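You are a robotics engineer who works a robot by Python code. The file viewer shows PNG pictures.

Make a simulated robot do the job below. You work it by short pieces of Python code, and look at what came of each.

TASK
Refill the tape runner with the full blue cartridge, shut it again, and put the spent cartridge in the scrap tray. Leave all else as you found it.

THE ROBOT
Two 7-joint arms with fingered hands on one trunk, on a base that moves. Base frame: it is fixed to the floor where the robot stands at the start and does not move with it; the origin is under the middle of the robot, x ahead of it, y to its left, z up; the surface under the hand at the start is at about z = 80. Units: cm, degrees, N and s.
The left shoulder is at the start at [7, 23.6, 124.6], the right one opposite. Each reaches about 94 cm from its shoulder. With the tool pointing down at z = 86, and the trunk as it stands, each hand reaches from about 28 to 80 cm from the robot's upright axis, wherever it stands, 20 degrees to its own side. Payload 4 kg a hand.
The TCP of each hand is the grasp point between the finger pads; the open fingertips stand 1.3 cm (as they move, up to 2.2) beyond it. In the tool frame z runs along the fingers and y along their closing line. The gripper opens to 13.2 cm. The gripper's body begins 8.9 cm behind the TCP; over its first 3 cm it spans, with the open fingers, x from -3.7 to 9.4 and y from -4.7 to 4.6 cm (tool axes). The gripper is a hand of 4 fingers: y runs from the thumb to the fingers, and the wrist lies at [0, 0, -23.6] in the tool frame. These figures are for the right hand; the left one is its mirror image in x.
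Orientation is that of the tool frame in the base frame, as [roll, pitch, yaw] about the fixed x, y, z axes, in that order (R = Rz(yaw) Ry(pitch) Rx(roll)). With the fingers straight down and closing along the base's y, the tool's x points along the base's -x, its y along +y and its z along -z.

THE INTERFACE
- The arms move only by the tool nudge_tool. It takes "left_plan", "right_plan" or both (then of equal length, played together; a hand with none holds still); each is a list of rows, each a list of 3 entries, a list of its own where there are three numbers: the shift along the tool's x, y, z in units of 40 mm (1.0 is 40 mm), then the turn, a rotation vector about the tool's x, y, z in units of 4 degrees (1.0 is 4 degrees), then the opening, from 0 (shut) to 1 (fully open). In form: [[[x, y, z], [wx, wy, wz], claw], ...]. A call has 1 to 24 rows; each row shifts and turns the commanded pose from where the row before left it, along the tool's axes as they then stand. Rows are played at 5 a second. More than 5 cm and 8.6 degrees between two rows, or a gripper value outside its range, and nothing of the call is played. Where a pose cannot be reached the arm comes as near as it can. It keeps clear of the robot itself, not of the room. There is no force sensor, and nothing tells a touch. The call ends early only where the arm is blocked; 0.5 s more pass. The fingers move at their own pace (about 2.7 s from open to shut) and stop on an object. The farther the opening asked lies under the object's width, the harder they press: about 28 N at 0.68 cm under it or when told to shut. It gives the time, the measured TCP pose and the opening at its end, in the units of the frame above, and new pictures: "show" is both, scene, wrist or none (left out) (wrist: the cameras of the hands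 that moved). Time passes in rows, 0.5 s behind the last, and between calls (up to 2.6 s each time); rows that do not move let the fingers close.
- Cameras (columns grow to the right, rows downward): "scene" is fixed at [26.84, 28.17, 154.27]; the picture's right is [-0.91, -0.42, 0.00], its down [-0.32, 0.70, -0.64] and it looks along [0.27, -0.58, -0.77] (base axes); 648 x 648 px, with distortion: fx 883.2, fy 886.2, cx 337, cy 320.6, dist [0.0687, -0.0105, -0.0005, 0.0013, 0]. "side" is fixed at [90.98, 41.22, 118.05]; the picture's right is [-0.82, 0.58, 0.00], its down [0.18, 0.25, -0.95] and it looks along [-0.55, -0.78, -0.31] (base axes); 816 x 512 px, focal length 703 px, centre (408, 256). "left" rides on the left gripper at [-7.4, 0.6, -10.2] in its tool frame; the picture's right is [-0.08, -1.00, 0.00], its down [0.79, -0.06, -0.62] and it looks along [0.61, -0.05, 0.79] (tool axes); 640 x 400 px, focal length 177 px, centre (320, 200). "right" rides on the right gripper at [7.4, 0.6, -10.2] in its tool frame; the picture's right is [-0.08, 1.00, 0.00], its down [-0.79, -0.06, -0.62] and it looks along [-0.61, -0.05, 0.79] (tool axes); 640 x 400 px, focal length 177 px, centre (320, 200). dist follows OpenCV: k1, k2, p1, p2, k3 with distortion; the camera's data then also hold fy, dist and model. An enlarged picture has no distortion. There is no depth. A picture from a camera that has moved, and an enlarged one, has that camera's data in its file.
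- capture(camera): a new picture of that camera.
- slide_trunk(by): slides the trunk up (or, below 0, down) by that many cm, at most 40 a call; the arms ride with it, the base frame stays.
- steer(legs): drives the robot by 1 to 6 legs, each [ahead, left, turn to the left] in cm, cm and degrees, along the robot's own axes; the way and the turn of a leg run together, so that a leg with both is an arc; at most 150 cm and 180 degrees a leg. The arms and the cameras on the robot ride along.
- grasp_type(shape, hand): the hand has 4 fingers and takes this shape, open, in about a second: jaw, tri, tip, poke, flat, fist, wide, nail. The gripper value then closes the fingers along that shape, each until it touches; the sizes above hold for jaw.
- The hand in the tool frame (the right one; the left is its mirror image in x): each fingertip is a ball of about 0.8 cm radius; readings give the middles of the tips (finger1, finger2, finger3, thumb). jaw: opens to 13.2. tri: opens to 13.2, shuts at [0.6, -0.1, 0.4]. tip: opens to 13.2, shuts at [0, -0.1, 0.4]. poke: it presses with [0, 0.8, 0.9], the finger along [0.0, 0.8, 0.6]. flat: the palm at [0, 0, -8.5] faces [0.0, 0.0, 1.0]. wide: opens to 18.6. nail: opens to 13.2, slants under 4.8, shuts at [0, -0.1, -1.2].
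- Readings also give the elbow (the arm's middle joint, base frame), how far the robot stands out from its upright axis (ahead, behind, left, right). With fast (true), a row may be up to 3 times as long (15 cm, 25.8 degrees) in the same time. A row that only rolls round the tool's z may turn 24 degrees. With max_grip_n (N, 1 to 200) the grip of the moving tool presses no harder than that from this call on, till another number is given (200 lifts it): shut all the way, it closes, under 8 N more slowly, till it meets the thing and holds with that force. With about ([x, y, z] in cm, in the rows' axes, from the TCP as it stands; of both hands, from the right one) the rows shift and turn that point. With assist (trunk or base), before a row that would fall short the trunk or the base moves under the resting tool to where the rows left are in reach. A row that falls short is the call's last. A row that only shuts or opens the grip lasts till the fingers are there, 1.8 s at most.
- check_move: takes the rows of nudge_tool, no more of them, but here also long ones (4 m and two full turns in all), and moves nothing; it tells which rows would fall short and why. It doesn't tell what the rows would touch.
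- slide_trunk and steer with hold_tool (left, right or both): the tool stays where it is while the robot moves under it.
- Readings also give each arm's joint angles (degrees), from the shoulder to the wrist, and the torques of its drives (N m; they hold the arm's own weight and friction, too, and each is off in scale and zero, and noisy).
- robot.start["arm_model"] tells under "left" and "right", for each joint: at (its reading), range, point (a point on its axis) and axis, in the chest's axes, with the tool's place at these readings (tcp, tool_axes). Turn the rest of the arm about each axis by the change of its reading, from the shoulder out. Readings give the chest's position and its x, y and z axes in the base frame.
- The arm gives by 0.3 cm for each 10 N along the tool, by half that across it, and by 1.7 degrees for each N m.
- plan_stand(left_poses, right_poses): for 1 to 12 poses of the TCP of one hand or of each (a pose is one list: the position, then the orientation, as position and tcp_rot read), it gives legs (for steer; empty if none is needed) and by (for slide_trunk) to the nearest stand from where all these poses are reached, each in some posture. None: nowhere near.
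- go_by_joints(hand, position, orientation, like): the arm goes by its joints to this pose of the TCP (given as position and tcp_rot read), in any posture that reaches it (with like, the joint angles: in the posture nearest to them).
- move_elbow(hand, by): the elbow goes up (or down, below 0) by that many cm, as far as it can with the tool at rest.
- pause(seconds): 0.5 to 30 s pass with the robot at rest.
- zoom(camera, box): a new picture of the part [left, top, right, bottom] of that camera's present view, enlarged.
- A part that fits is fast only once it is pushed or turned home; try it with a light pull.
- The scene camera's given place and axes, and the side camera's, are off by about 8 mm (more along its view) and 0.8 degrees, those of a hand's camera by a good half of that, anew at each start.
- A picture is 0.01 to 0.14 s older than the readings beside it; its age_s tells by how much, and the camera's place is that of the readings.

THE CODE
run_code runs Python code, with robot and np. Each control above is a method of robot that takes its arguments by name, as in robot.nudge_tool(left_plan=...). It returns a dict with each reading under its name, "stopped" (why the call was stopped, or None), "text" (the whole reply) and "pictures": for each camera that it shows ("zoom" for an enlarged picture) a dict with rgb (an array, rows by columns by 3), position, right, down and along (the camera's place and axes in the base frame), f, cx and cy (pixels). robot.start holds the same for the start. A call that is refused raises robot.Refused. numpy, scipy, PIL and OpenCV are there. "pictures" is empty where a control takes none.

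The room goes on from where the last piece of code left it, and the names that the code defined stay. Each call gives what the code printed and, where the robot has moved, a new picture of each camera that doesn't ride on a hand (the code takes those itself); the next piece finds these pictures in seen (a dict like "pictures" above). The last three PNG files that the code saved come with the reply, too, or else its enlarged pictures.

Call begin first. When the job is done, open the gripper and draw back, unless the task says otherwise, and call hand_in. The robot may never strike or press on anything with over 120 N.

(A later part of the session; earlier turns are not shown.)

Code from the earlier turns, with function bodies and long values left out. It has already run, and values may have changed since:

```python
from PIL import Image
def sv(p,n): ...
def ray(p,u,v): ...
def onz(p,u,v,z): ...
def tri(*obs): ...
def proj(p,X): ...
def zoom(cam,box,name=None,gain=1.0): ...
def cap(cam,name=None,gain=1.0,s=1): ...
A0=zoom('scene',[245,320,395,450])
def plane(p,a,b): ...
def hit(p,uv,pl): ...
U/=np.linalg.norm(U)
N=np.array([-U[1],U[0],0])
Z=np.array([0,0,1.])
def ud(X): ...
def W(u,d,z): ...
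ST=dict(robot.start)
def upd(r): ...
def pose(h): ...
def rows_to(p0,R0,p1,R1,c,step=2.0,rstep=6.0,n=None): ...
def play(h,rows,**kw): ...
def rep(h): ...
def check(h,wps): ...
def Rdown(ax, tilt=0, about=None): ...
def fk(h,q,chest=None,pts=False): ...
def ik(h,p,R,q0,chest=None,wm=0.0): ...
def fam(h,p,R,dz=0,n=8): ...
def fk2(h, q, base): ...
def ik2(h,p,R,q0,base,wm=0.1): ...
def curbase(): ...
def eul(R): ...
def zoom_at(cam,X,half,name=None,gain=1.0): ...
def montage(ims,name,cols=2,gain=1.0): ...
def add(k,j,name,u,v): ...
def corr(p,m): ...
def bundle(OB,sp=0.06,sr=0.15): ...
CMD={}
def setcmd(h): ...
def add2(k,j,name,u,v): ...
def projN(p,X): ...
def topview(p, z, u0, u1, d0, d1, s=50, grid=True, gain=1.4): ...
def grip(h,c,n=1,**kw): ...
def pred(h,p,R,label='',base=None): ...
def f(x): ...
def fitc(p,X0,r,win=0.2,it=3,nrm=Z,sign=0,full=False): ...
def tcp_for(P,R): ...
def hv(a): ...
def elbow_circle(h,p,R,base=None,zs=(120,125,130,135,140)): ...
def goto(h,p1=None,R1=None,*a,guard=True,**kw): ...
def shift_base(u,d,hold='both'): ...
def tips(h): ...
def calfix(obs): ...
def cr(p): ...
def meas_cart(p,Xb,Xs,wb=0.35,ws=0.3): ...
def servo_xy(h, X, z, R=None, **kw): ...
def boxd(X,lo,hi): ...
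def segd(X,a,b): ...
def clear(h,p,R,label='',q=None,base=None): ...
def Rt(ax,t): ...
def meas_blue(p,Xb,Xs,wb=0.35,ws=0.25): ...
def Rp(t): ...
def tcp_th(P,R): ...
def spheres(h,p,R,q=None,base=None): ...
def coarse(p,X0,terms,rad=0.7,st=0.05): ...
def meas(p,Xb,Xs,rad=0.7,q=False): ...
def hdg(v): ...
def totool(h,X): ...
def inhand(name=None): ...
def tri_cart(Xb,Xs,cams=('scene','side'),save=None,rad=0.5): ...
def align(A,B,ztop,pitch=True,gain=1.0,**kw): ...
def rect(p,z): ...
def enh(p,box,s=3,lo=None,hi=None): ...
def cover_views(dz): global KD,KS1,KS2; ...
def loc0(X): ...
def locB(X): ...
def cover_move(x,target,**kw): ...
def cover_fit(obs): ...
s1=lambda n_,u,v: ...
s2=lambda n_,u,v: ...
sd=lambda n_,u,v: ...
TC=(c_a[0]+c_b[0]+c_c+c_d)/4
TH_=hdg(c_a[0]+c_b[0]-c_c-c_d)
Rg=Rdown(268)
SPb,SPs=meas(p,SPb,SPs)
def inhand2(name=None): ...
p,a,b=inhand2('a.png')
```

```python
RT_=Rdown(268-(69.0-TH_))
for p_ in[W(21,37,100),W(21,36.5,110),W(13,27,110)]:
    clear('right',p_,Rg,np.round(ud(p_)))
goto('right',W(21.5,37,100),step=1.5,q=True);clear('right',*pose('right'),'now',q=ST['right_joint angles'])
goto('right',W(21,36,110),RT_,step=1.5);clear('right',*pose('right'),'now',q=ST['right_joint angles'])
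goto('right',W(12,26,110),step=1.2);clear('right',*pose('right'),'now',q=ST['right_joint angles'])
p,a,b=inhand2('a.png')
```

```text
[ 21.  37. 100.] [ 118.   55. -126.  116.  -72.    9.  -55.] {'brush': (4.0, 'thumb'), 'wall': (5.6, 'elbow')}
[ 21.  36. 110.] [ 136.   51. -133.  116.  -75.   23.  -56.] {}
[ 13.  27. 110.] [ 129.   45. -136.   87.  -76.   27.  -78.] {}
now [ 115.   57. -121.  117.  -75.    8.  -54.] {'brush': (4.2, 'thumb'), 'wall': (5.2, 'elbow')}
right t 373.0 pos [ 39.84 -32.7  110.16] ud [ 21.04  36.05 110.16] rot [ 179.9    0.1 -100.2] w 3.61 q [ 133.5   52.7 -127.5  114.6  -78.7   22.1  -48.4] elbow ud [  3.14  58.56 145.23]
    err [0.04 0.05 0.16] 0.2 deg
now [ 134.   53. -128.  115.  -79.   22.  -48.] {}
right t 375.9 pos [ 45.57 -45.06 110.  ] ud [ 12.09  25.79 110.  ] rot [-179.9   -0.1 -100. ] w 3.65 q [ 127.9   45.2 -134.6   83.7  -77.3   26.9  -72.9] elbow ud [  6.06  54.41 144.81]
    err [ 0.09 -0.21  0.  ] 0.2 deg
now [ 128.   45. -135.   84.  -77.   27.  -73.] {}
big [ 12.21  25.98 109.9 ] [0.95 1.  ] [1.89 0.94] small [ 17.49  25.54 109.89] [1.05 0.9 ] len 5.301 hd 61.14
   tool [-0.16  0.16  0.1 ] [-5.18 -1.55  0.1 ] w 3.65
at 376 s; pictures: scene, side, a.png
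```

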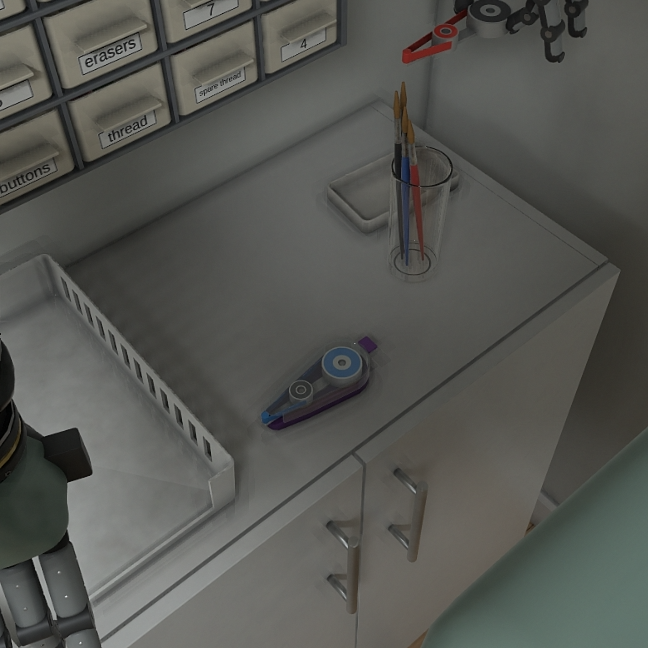

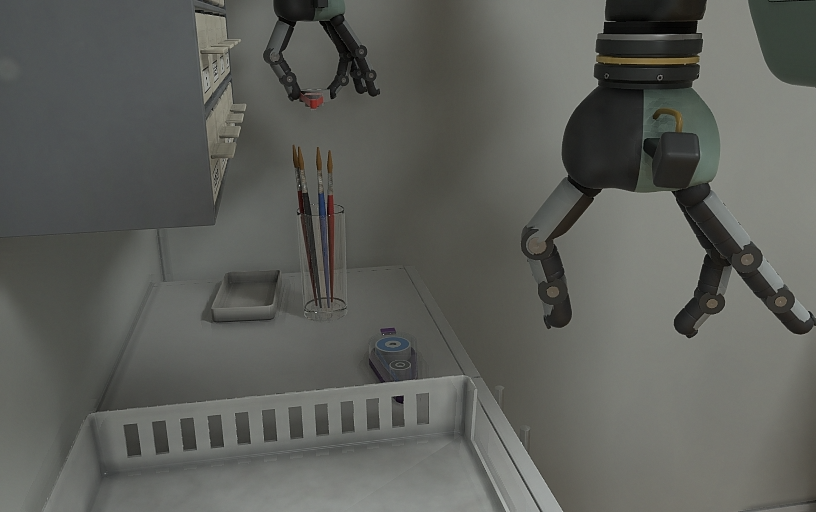

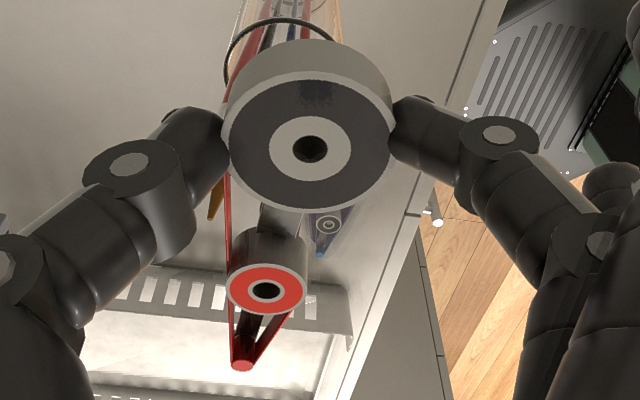

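```python
goto('right',W(8,21,110),step=1.2,q=True)
shift_base(49,81,hold='right');clear('right',*pose('right'),'now',q=ST['right_joint angles'])
check('right',[(W(7,17,108),RT_),(W(7,16,92),RT_),(W(8.4,15.5,83),RT_)])
goto('right',W(7,17,108),RT_,step=1.2,q=True);clear('right',*pose('right'),'now',q=ST['right_joint angles'])
goto('right',W(7,16,91),step=1.2,hold=1);clear('right',*pose('right'),'now',q=ST['right_joint angles'])
p,a,b=inhand2()
TR=zoom_at('right',W(11,15,82),12,'a.png',1.5);z=zoom_at('side',W(11,16,87),14,'b.png',1.7)
```

```text
base [ 49.31  81.57 -24.3 ]
right t 379.2 pos [ 48.37 -50.5  110.12] ud [  8.26  21.01 110.12] rot [-179.8   -0.2 -100.1] w 3.65 q [ 124.4   40.7 -134.5   74.5  -77.2   29.5  -77. ] elbow ud [  4.6   50.47 144.76]
left t 379.2 pos [54.87 10.74 99.86] ud [66.84 40.01 99.86] rot [-179.8   -0.3 -134.9] w 6.57 q [ 113.3   40.3 -116.8  128.9  -70.1    6.6  -25. ] elbow ud [ 92.58  47.58 140.33]
now [ 124.   41. -134.   74.  -77.   30.  -77.] {}
every row is in reach
right fingertips at the last pose, as now bent (base frame): [[45.4, -53.7, 82.5], [50.9, -52.3, 82.4], [46.2, -49.2, 82.5], [56.1, -53.3, 82.6]]
now [ 117.   34. -137.   59.  -75.   35.  -83.] {'cab': (5.4, 'j5')}
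right t 384.0 pos [ 52.43 -53.9   90.94] ud [ 6.81 15.92 90.94] rot [ 180.    0. -100.] w 3.65 q [  93.7   33.6 -125.    48.9  -65.9   23.3  -84.8] elbow ud [  8.15  44.12 131.04]
    err [-0.19 -0.08 -0.06] 0.1 deg
now [  94.   34. -125.   49.  -66.   23.  -85.] {}
big [ 6.64 15.94 90.84] [0.94 0.99] [1.86 0.91] small [11.82 15.51 90.84] [1.03 0.91] len 5.200 hd 61.29
   tool [0.17 0.06 0.1 ] [-4.76 -1.61  0.1 ] w 3.65
at 384 s; pictures: scene, side, a.png, b.png
```

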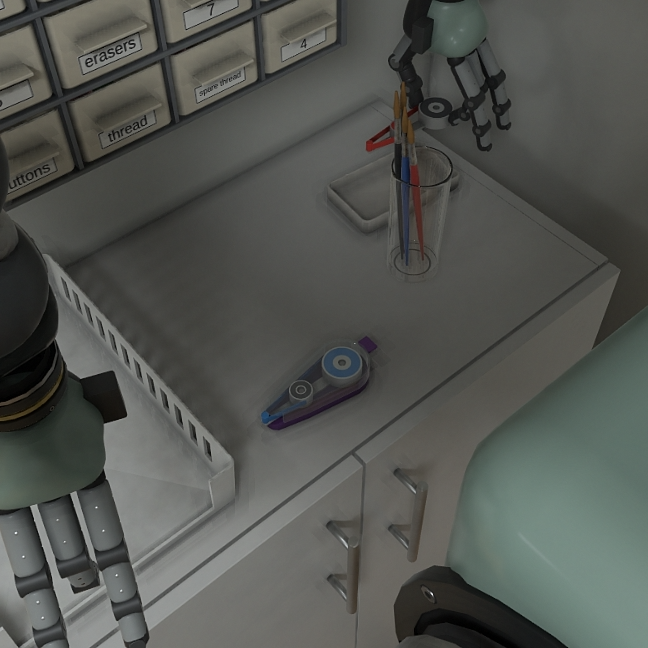

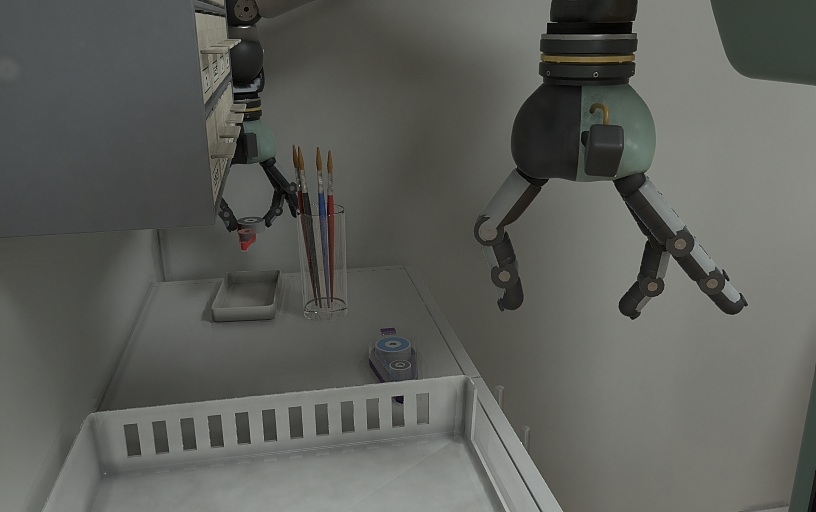

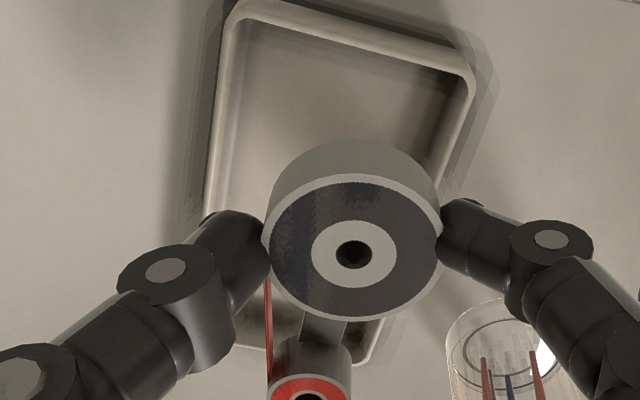

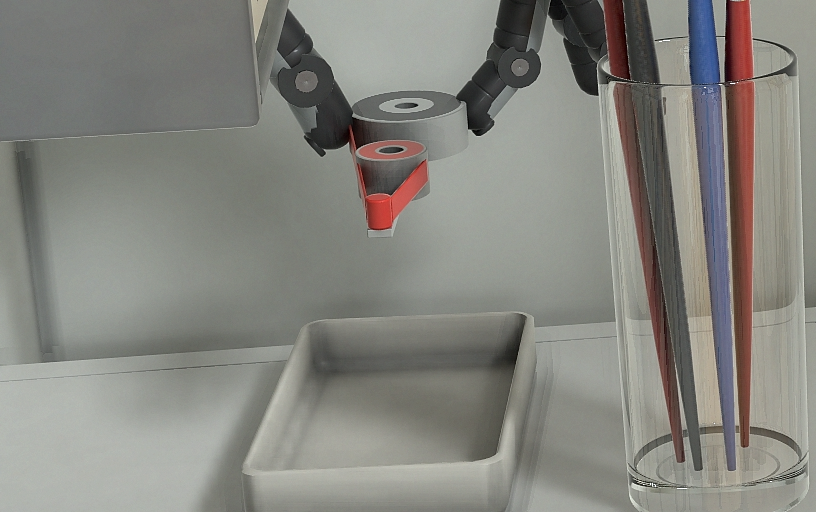

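```python
q_=cr(TR)
print([ud(onz(q_,u,v,82.18)) for u,v in[(240,12),(462,68),(350,36)]])
Image.fromarray(topview(q_,82.18,2,22,8,22,35,gain=1.5)).save('c.png')
tgt=TC-4.0*hv(TH_)
servo_xy('right',tgt-0.0*N,85.5,step=0.8,q=True)
goto('right',CMD['right'][0]-2.0*Z,step=0.4,hold=1);clear('right',*pose('right'),'now',q=ST['right_joint angles'])
TR2=zoom_at('right',W(11,15,82),12,'a.png',1.5);z=zoom_at('side',W(11,15.3,83),7,'b.png',1.8)
```

```text
[array([ 4.39, 11.94, 82.18]), array([ 4.93, 19.15, 82.18]), array([ 4.54, 15.39, 82.18])]
right t 388.1 pos [ 53.31 -52.62  83.51] ud [ 8.33 15.64 83.51] rot [ 180.    0. -100.] w 3.65 q [  84.6   28.2 -125.3   40.4  -59.5   24.2  -83.7] elbow ud [ 11.32  43.1  126.21]
    err [-0.28  0.02  0.01] 0.1 deg
now [  85.   28. -125.   40.  -60.   24.  -84.] {'cab': (4.7, 'j5'), 'glass': (5.6, 'box')}
at 388 s; pictures: scene, side, c.png, a.png, b.png
```

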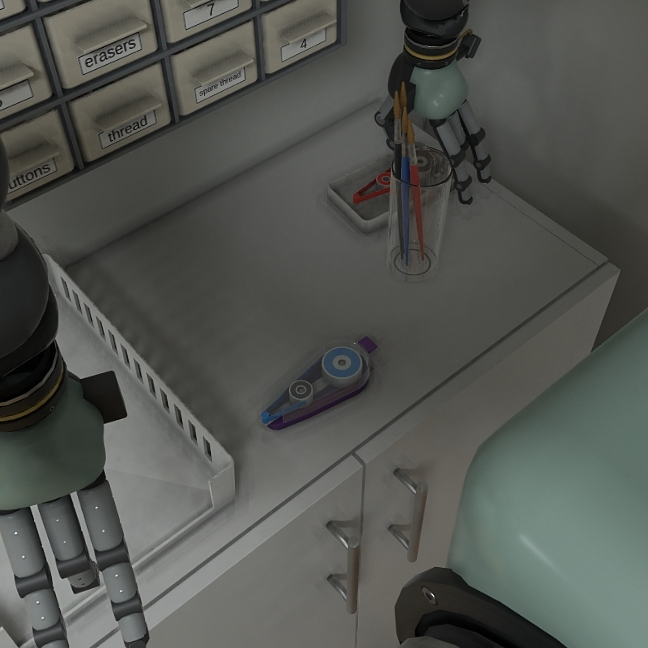

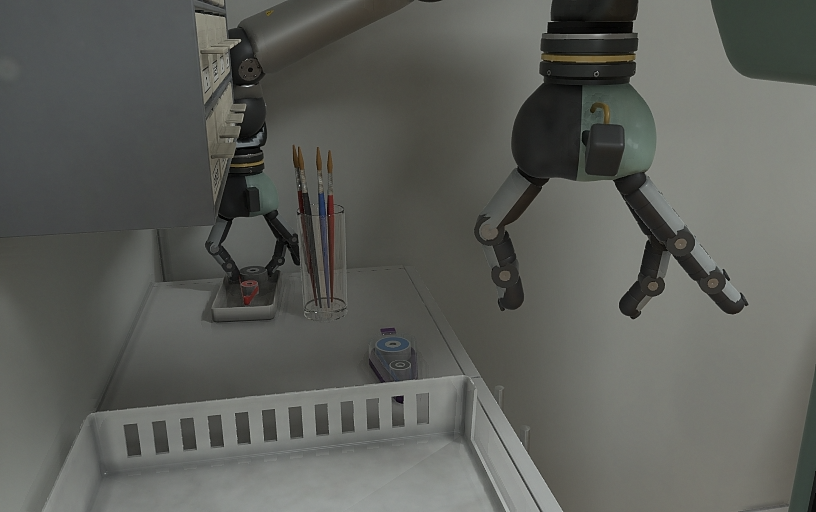

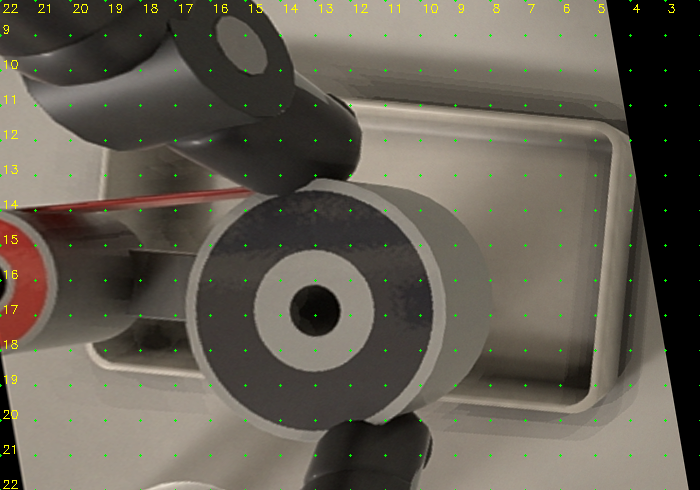

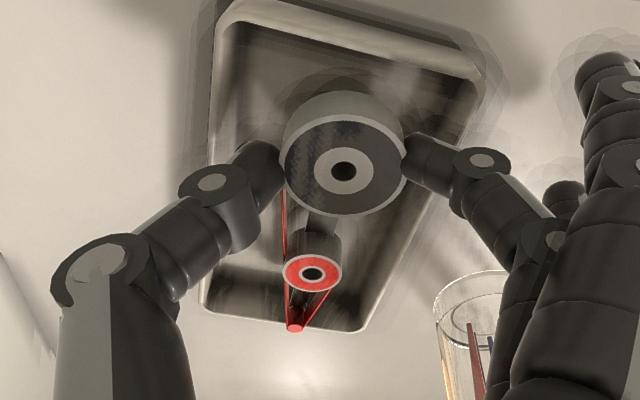

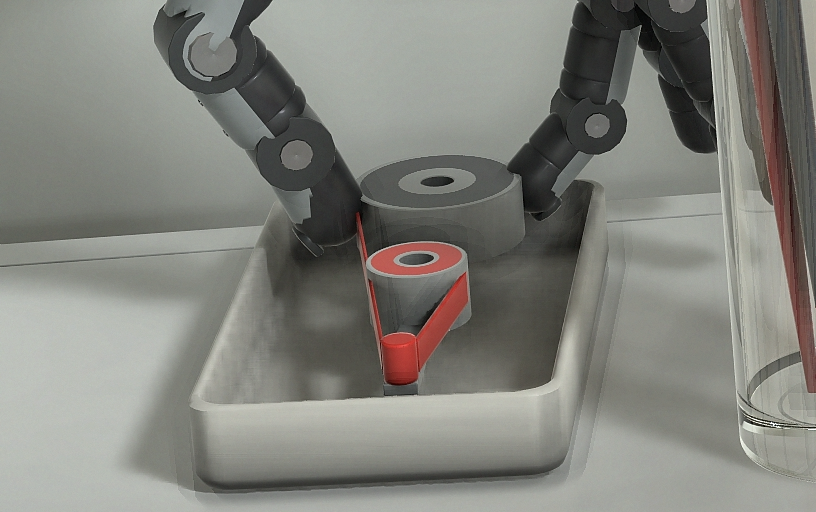

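```python
goto('right',CMD['right'][0]-0.7*Z-0.25*U-0.1*N,step=0.15,hold=1)
z0=zoom_at('side',W(11,15.3,83),7)
grip('right',0.335,4)
z1=zoom_at('side',W(11,15.3,83),7);montage([z0,z1],'a.png',1,1.8)
goto('right',CMD['right'][0]+1.5*Z,step=0.3,q=True)
goto('right',W(7.5,15.8,90),step=1,hold=1)
TR3=zoom_at('right',W(12,15,81),13,'b.png',1.5);z=zoom_at('side',W(11,15.3,83),8,'c.png',1.8)
```

```text
right t 389.7 pos [ 53.49 -52.9   82.81] ud [ 8.15 15.36 82.81] rot [ 180.    0. -100.] w 3.65 q [  83.3   26.8 -126.3   37.3  -58.8   25.9  -84.3] elbow ud [ 11.68  42.34 125.57]
    err [-0.21 -0.16  0.01] 0.1 deg
right c 0.335 w 4.48 [[2.3, 10.16, -1.1], [0.0, 3.01, 0.5], [-2.23, 10.2, -1.06], [-0.01, -3.17, 0.38]]
right t 394.9 pos [ 52.81 -53.67  89.94] ud [ 7.17 15.67 89.94] rot [ 180.    0. -100.] w 4.49 q [  92.4   32.7 -124.5   47.7  -65.4   23.1  -84.7] elbow ud [  8.77  44.03 130.42]
    err [-0.33 -0.13 -0.06] 0.1 deg
at 395 s; pictures: scene, side, a.png, b.png, c.png
```

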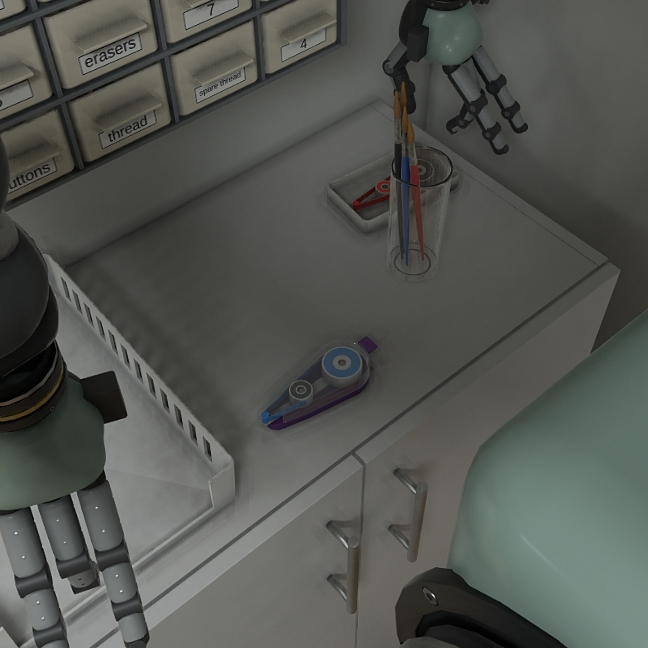

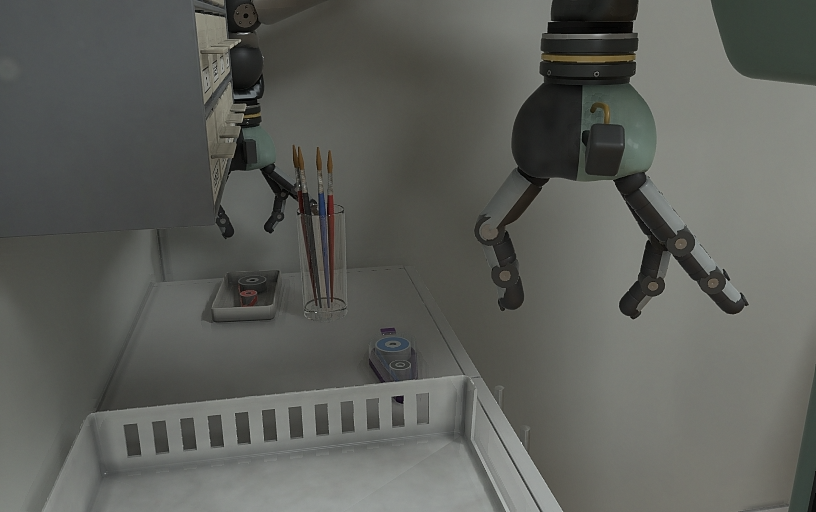

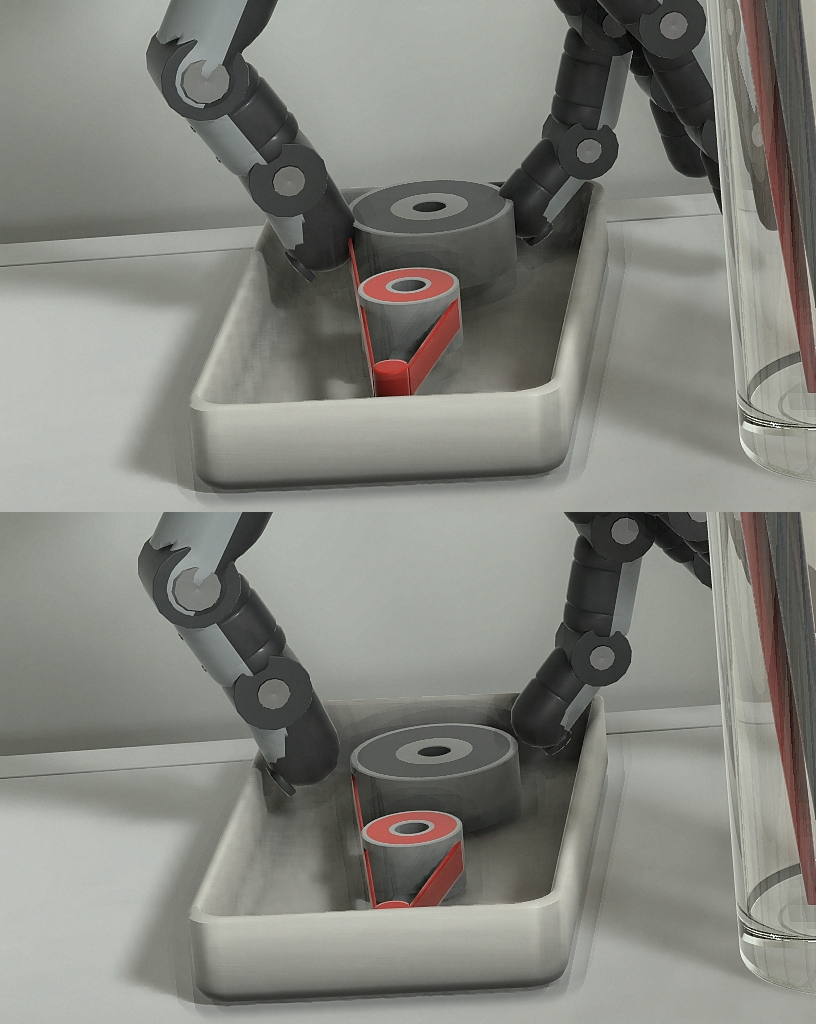

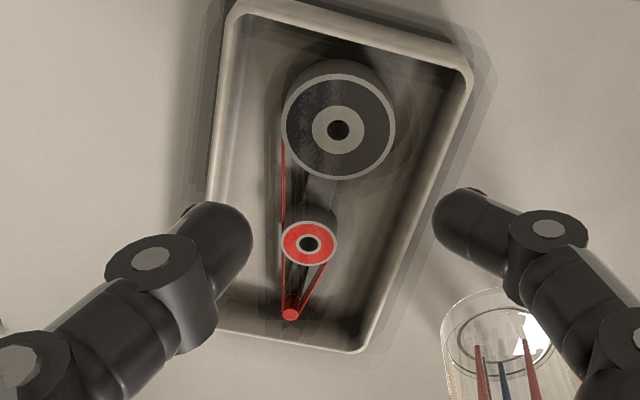

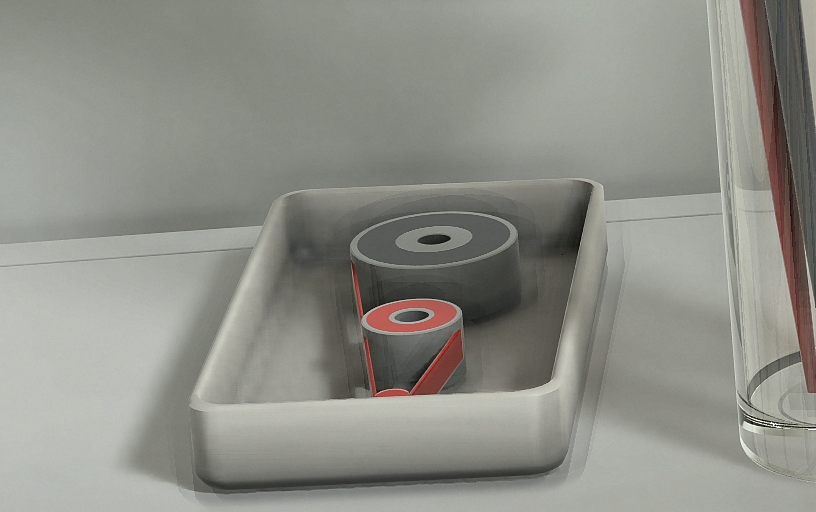

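```python
for p_ in[W(7,17,110),W(13,26,111),W(24,30,111),W(34,35,110)]:
    clear('right',p_,RT_,np.round(ud(p_)))
goto('right',W(7,17,110),step=1.8,q=True)
goto('right',W(13,26,111),step=1.5,q=True)
goto('right',W(24,30,111),Rdown(240),step=1.5)
goto('right',W(34,35,110),Rdown(220),step=1.5)
upd(robot.grasp_type(shape='jaw',hand='right'));upd(robot.grasp_type(shape='jaw',hand='left'));grip('right',1.0,1);grip('left',1.0,1)
upd(robot.pause(seconds=2))
f1=zoom('scene',[245,320,395,450]);f2=zoom('side',[130,120,440,410])
S0=robot.start['pictures']
montage([A0,f1],'a.png',2,1.5)
Sf=cap('side');montage([S0['side']['rgb'][100:512,0:560],Sf['rgb'][100:512,0:560]],'b.png',2,1.5)
cap('right','c.png',1.2,2);
```

```text
[  7.  17. 110.] [ 117.   31. -139.   55.  -75.   38.  -85.] {'cab': (4.7, 'j5')}
[ 13.  26. 111.] [ 130.   43. -135.   91.  -75.   28.  -64.] {}
[ 24.  30. 111.] [ 131.   38. -129.  106.  -71.   27.  -43.] {'handles': (5.8, 'thumb')}
[ 34.  35. 110.] [ 129.   30. -122.  116.  -66.   25.  -22.] {}
right t 402.5 pos [ 46.56 -32.79 110.86] ud [ 23.7   29.88 110.86] rot [-180.    -0.1 -119.8] w 4.52 q [ 129.6   40.8 -124.6  107.5  -74.8   25.4  -23.2] elbow ud [  4.86  51.64 147.01]
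    err [-0.3  -0.12 -0.14] 0.2 deg
right t 404.7 pos [ 46.07 -21.62 109.94] ud [ 33.7   34.87 109.94] rot [ 179.8   -0.2 -140.1] w 4.52 q [ 126.2   32.9 -115.7  117.4  -72.1   24.5   17.3] elbow ud [  8.87  48.89 147.63]
    err [-0.3  -0.13 -0.06] 0.3 deg
right c 1.000 w 13.17 [[2.3, 7.43, 0.45], [0.03, 7.35, 0.5], [-2.25, 7.55, 0.48], [-0.05, -7.61, 0.31]]
left c 1.000 w 13.13 [[-2.27, 7.36, 0.5], [0.05, 7.49, 0.48], [2.31, 7.38, 0.49], [0.02, -7.53, 0.35]]
at 410 s; pictures: scene, side, a.png, b.png, c.png
```

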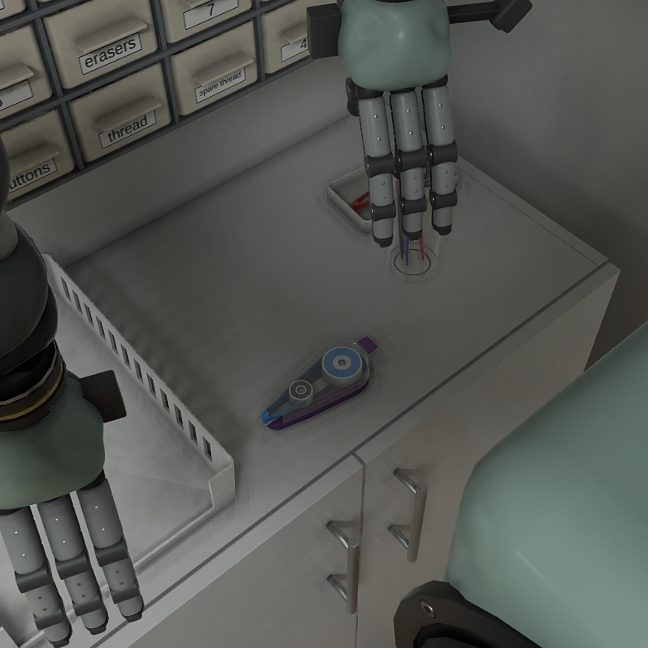

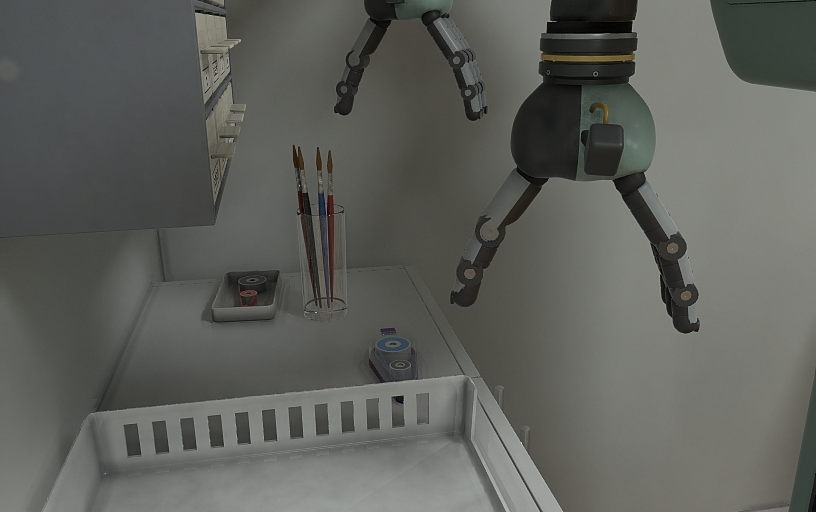

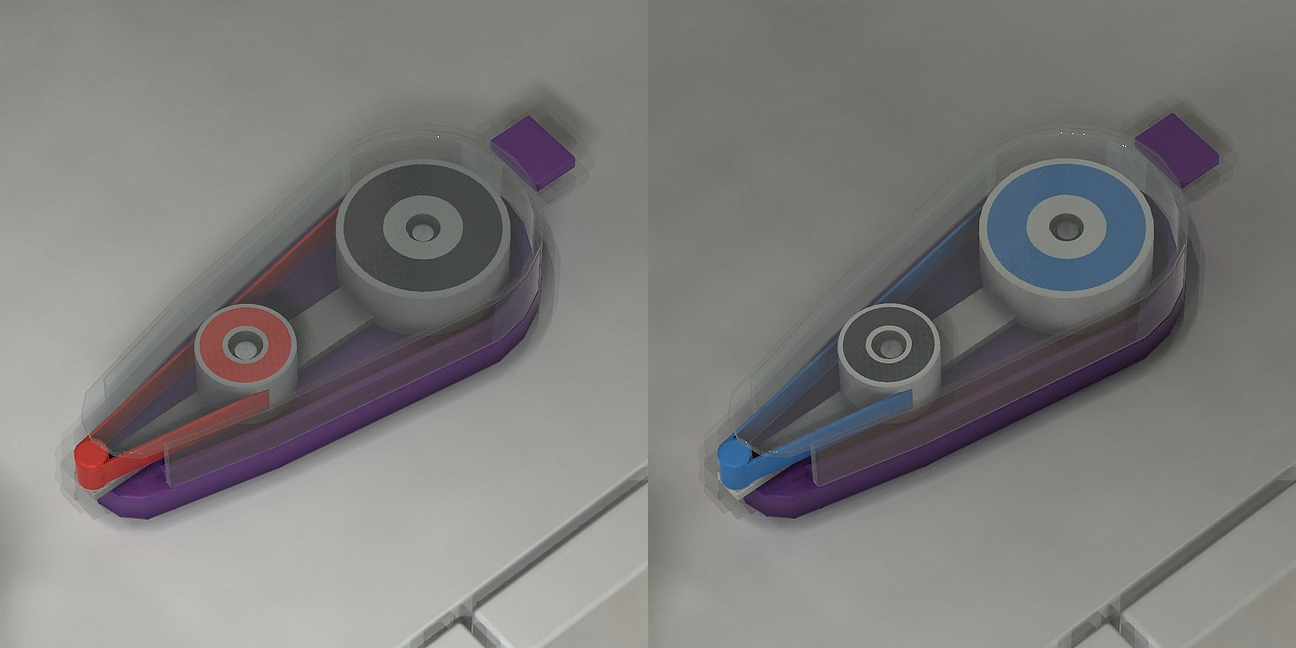

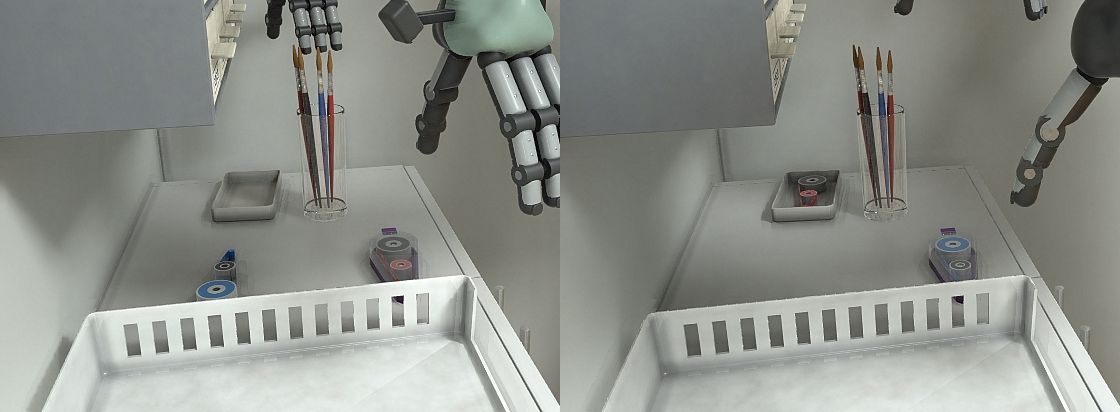

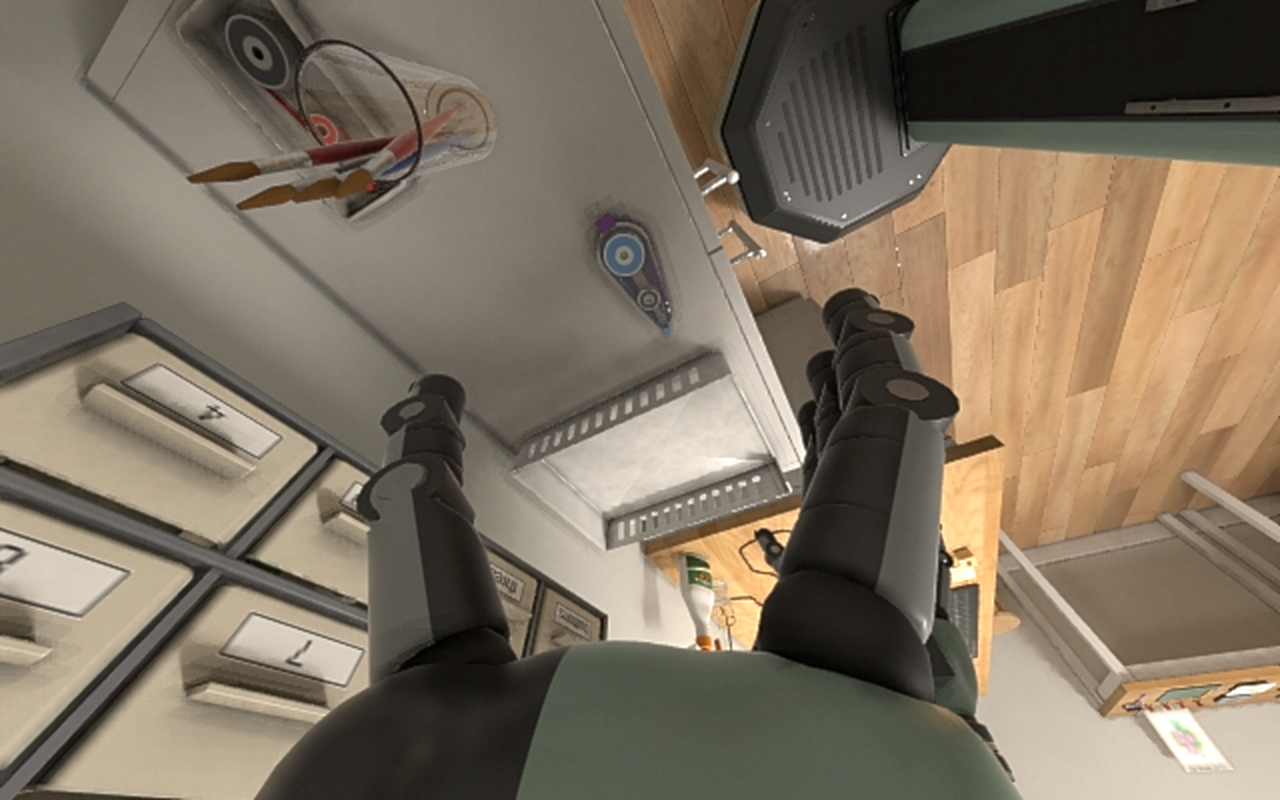

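Request:
hand_in()

```text
Handed in.
```

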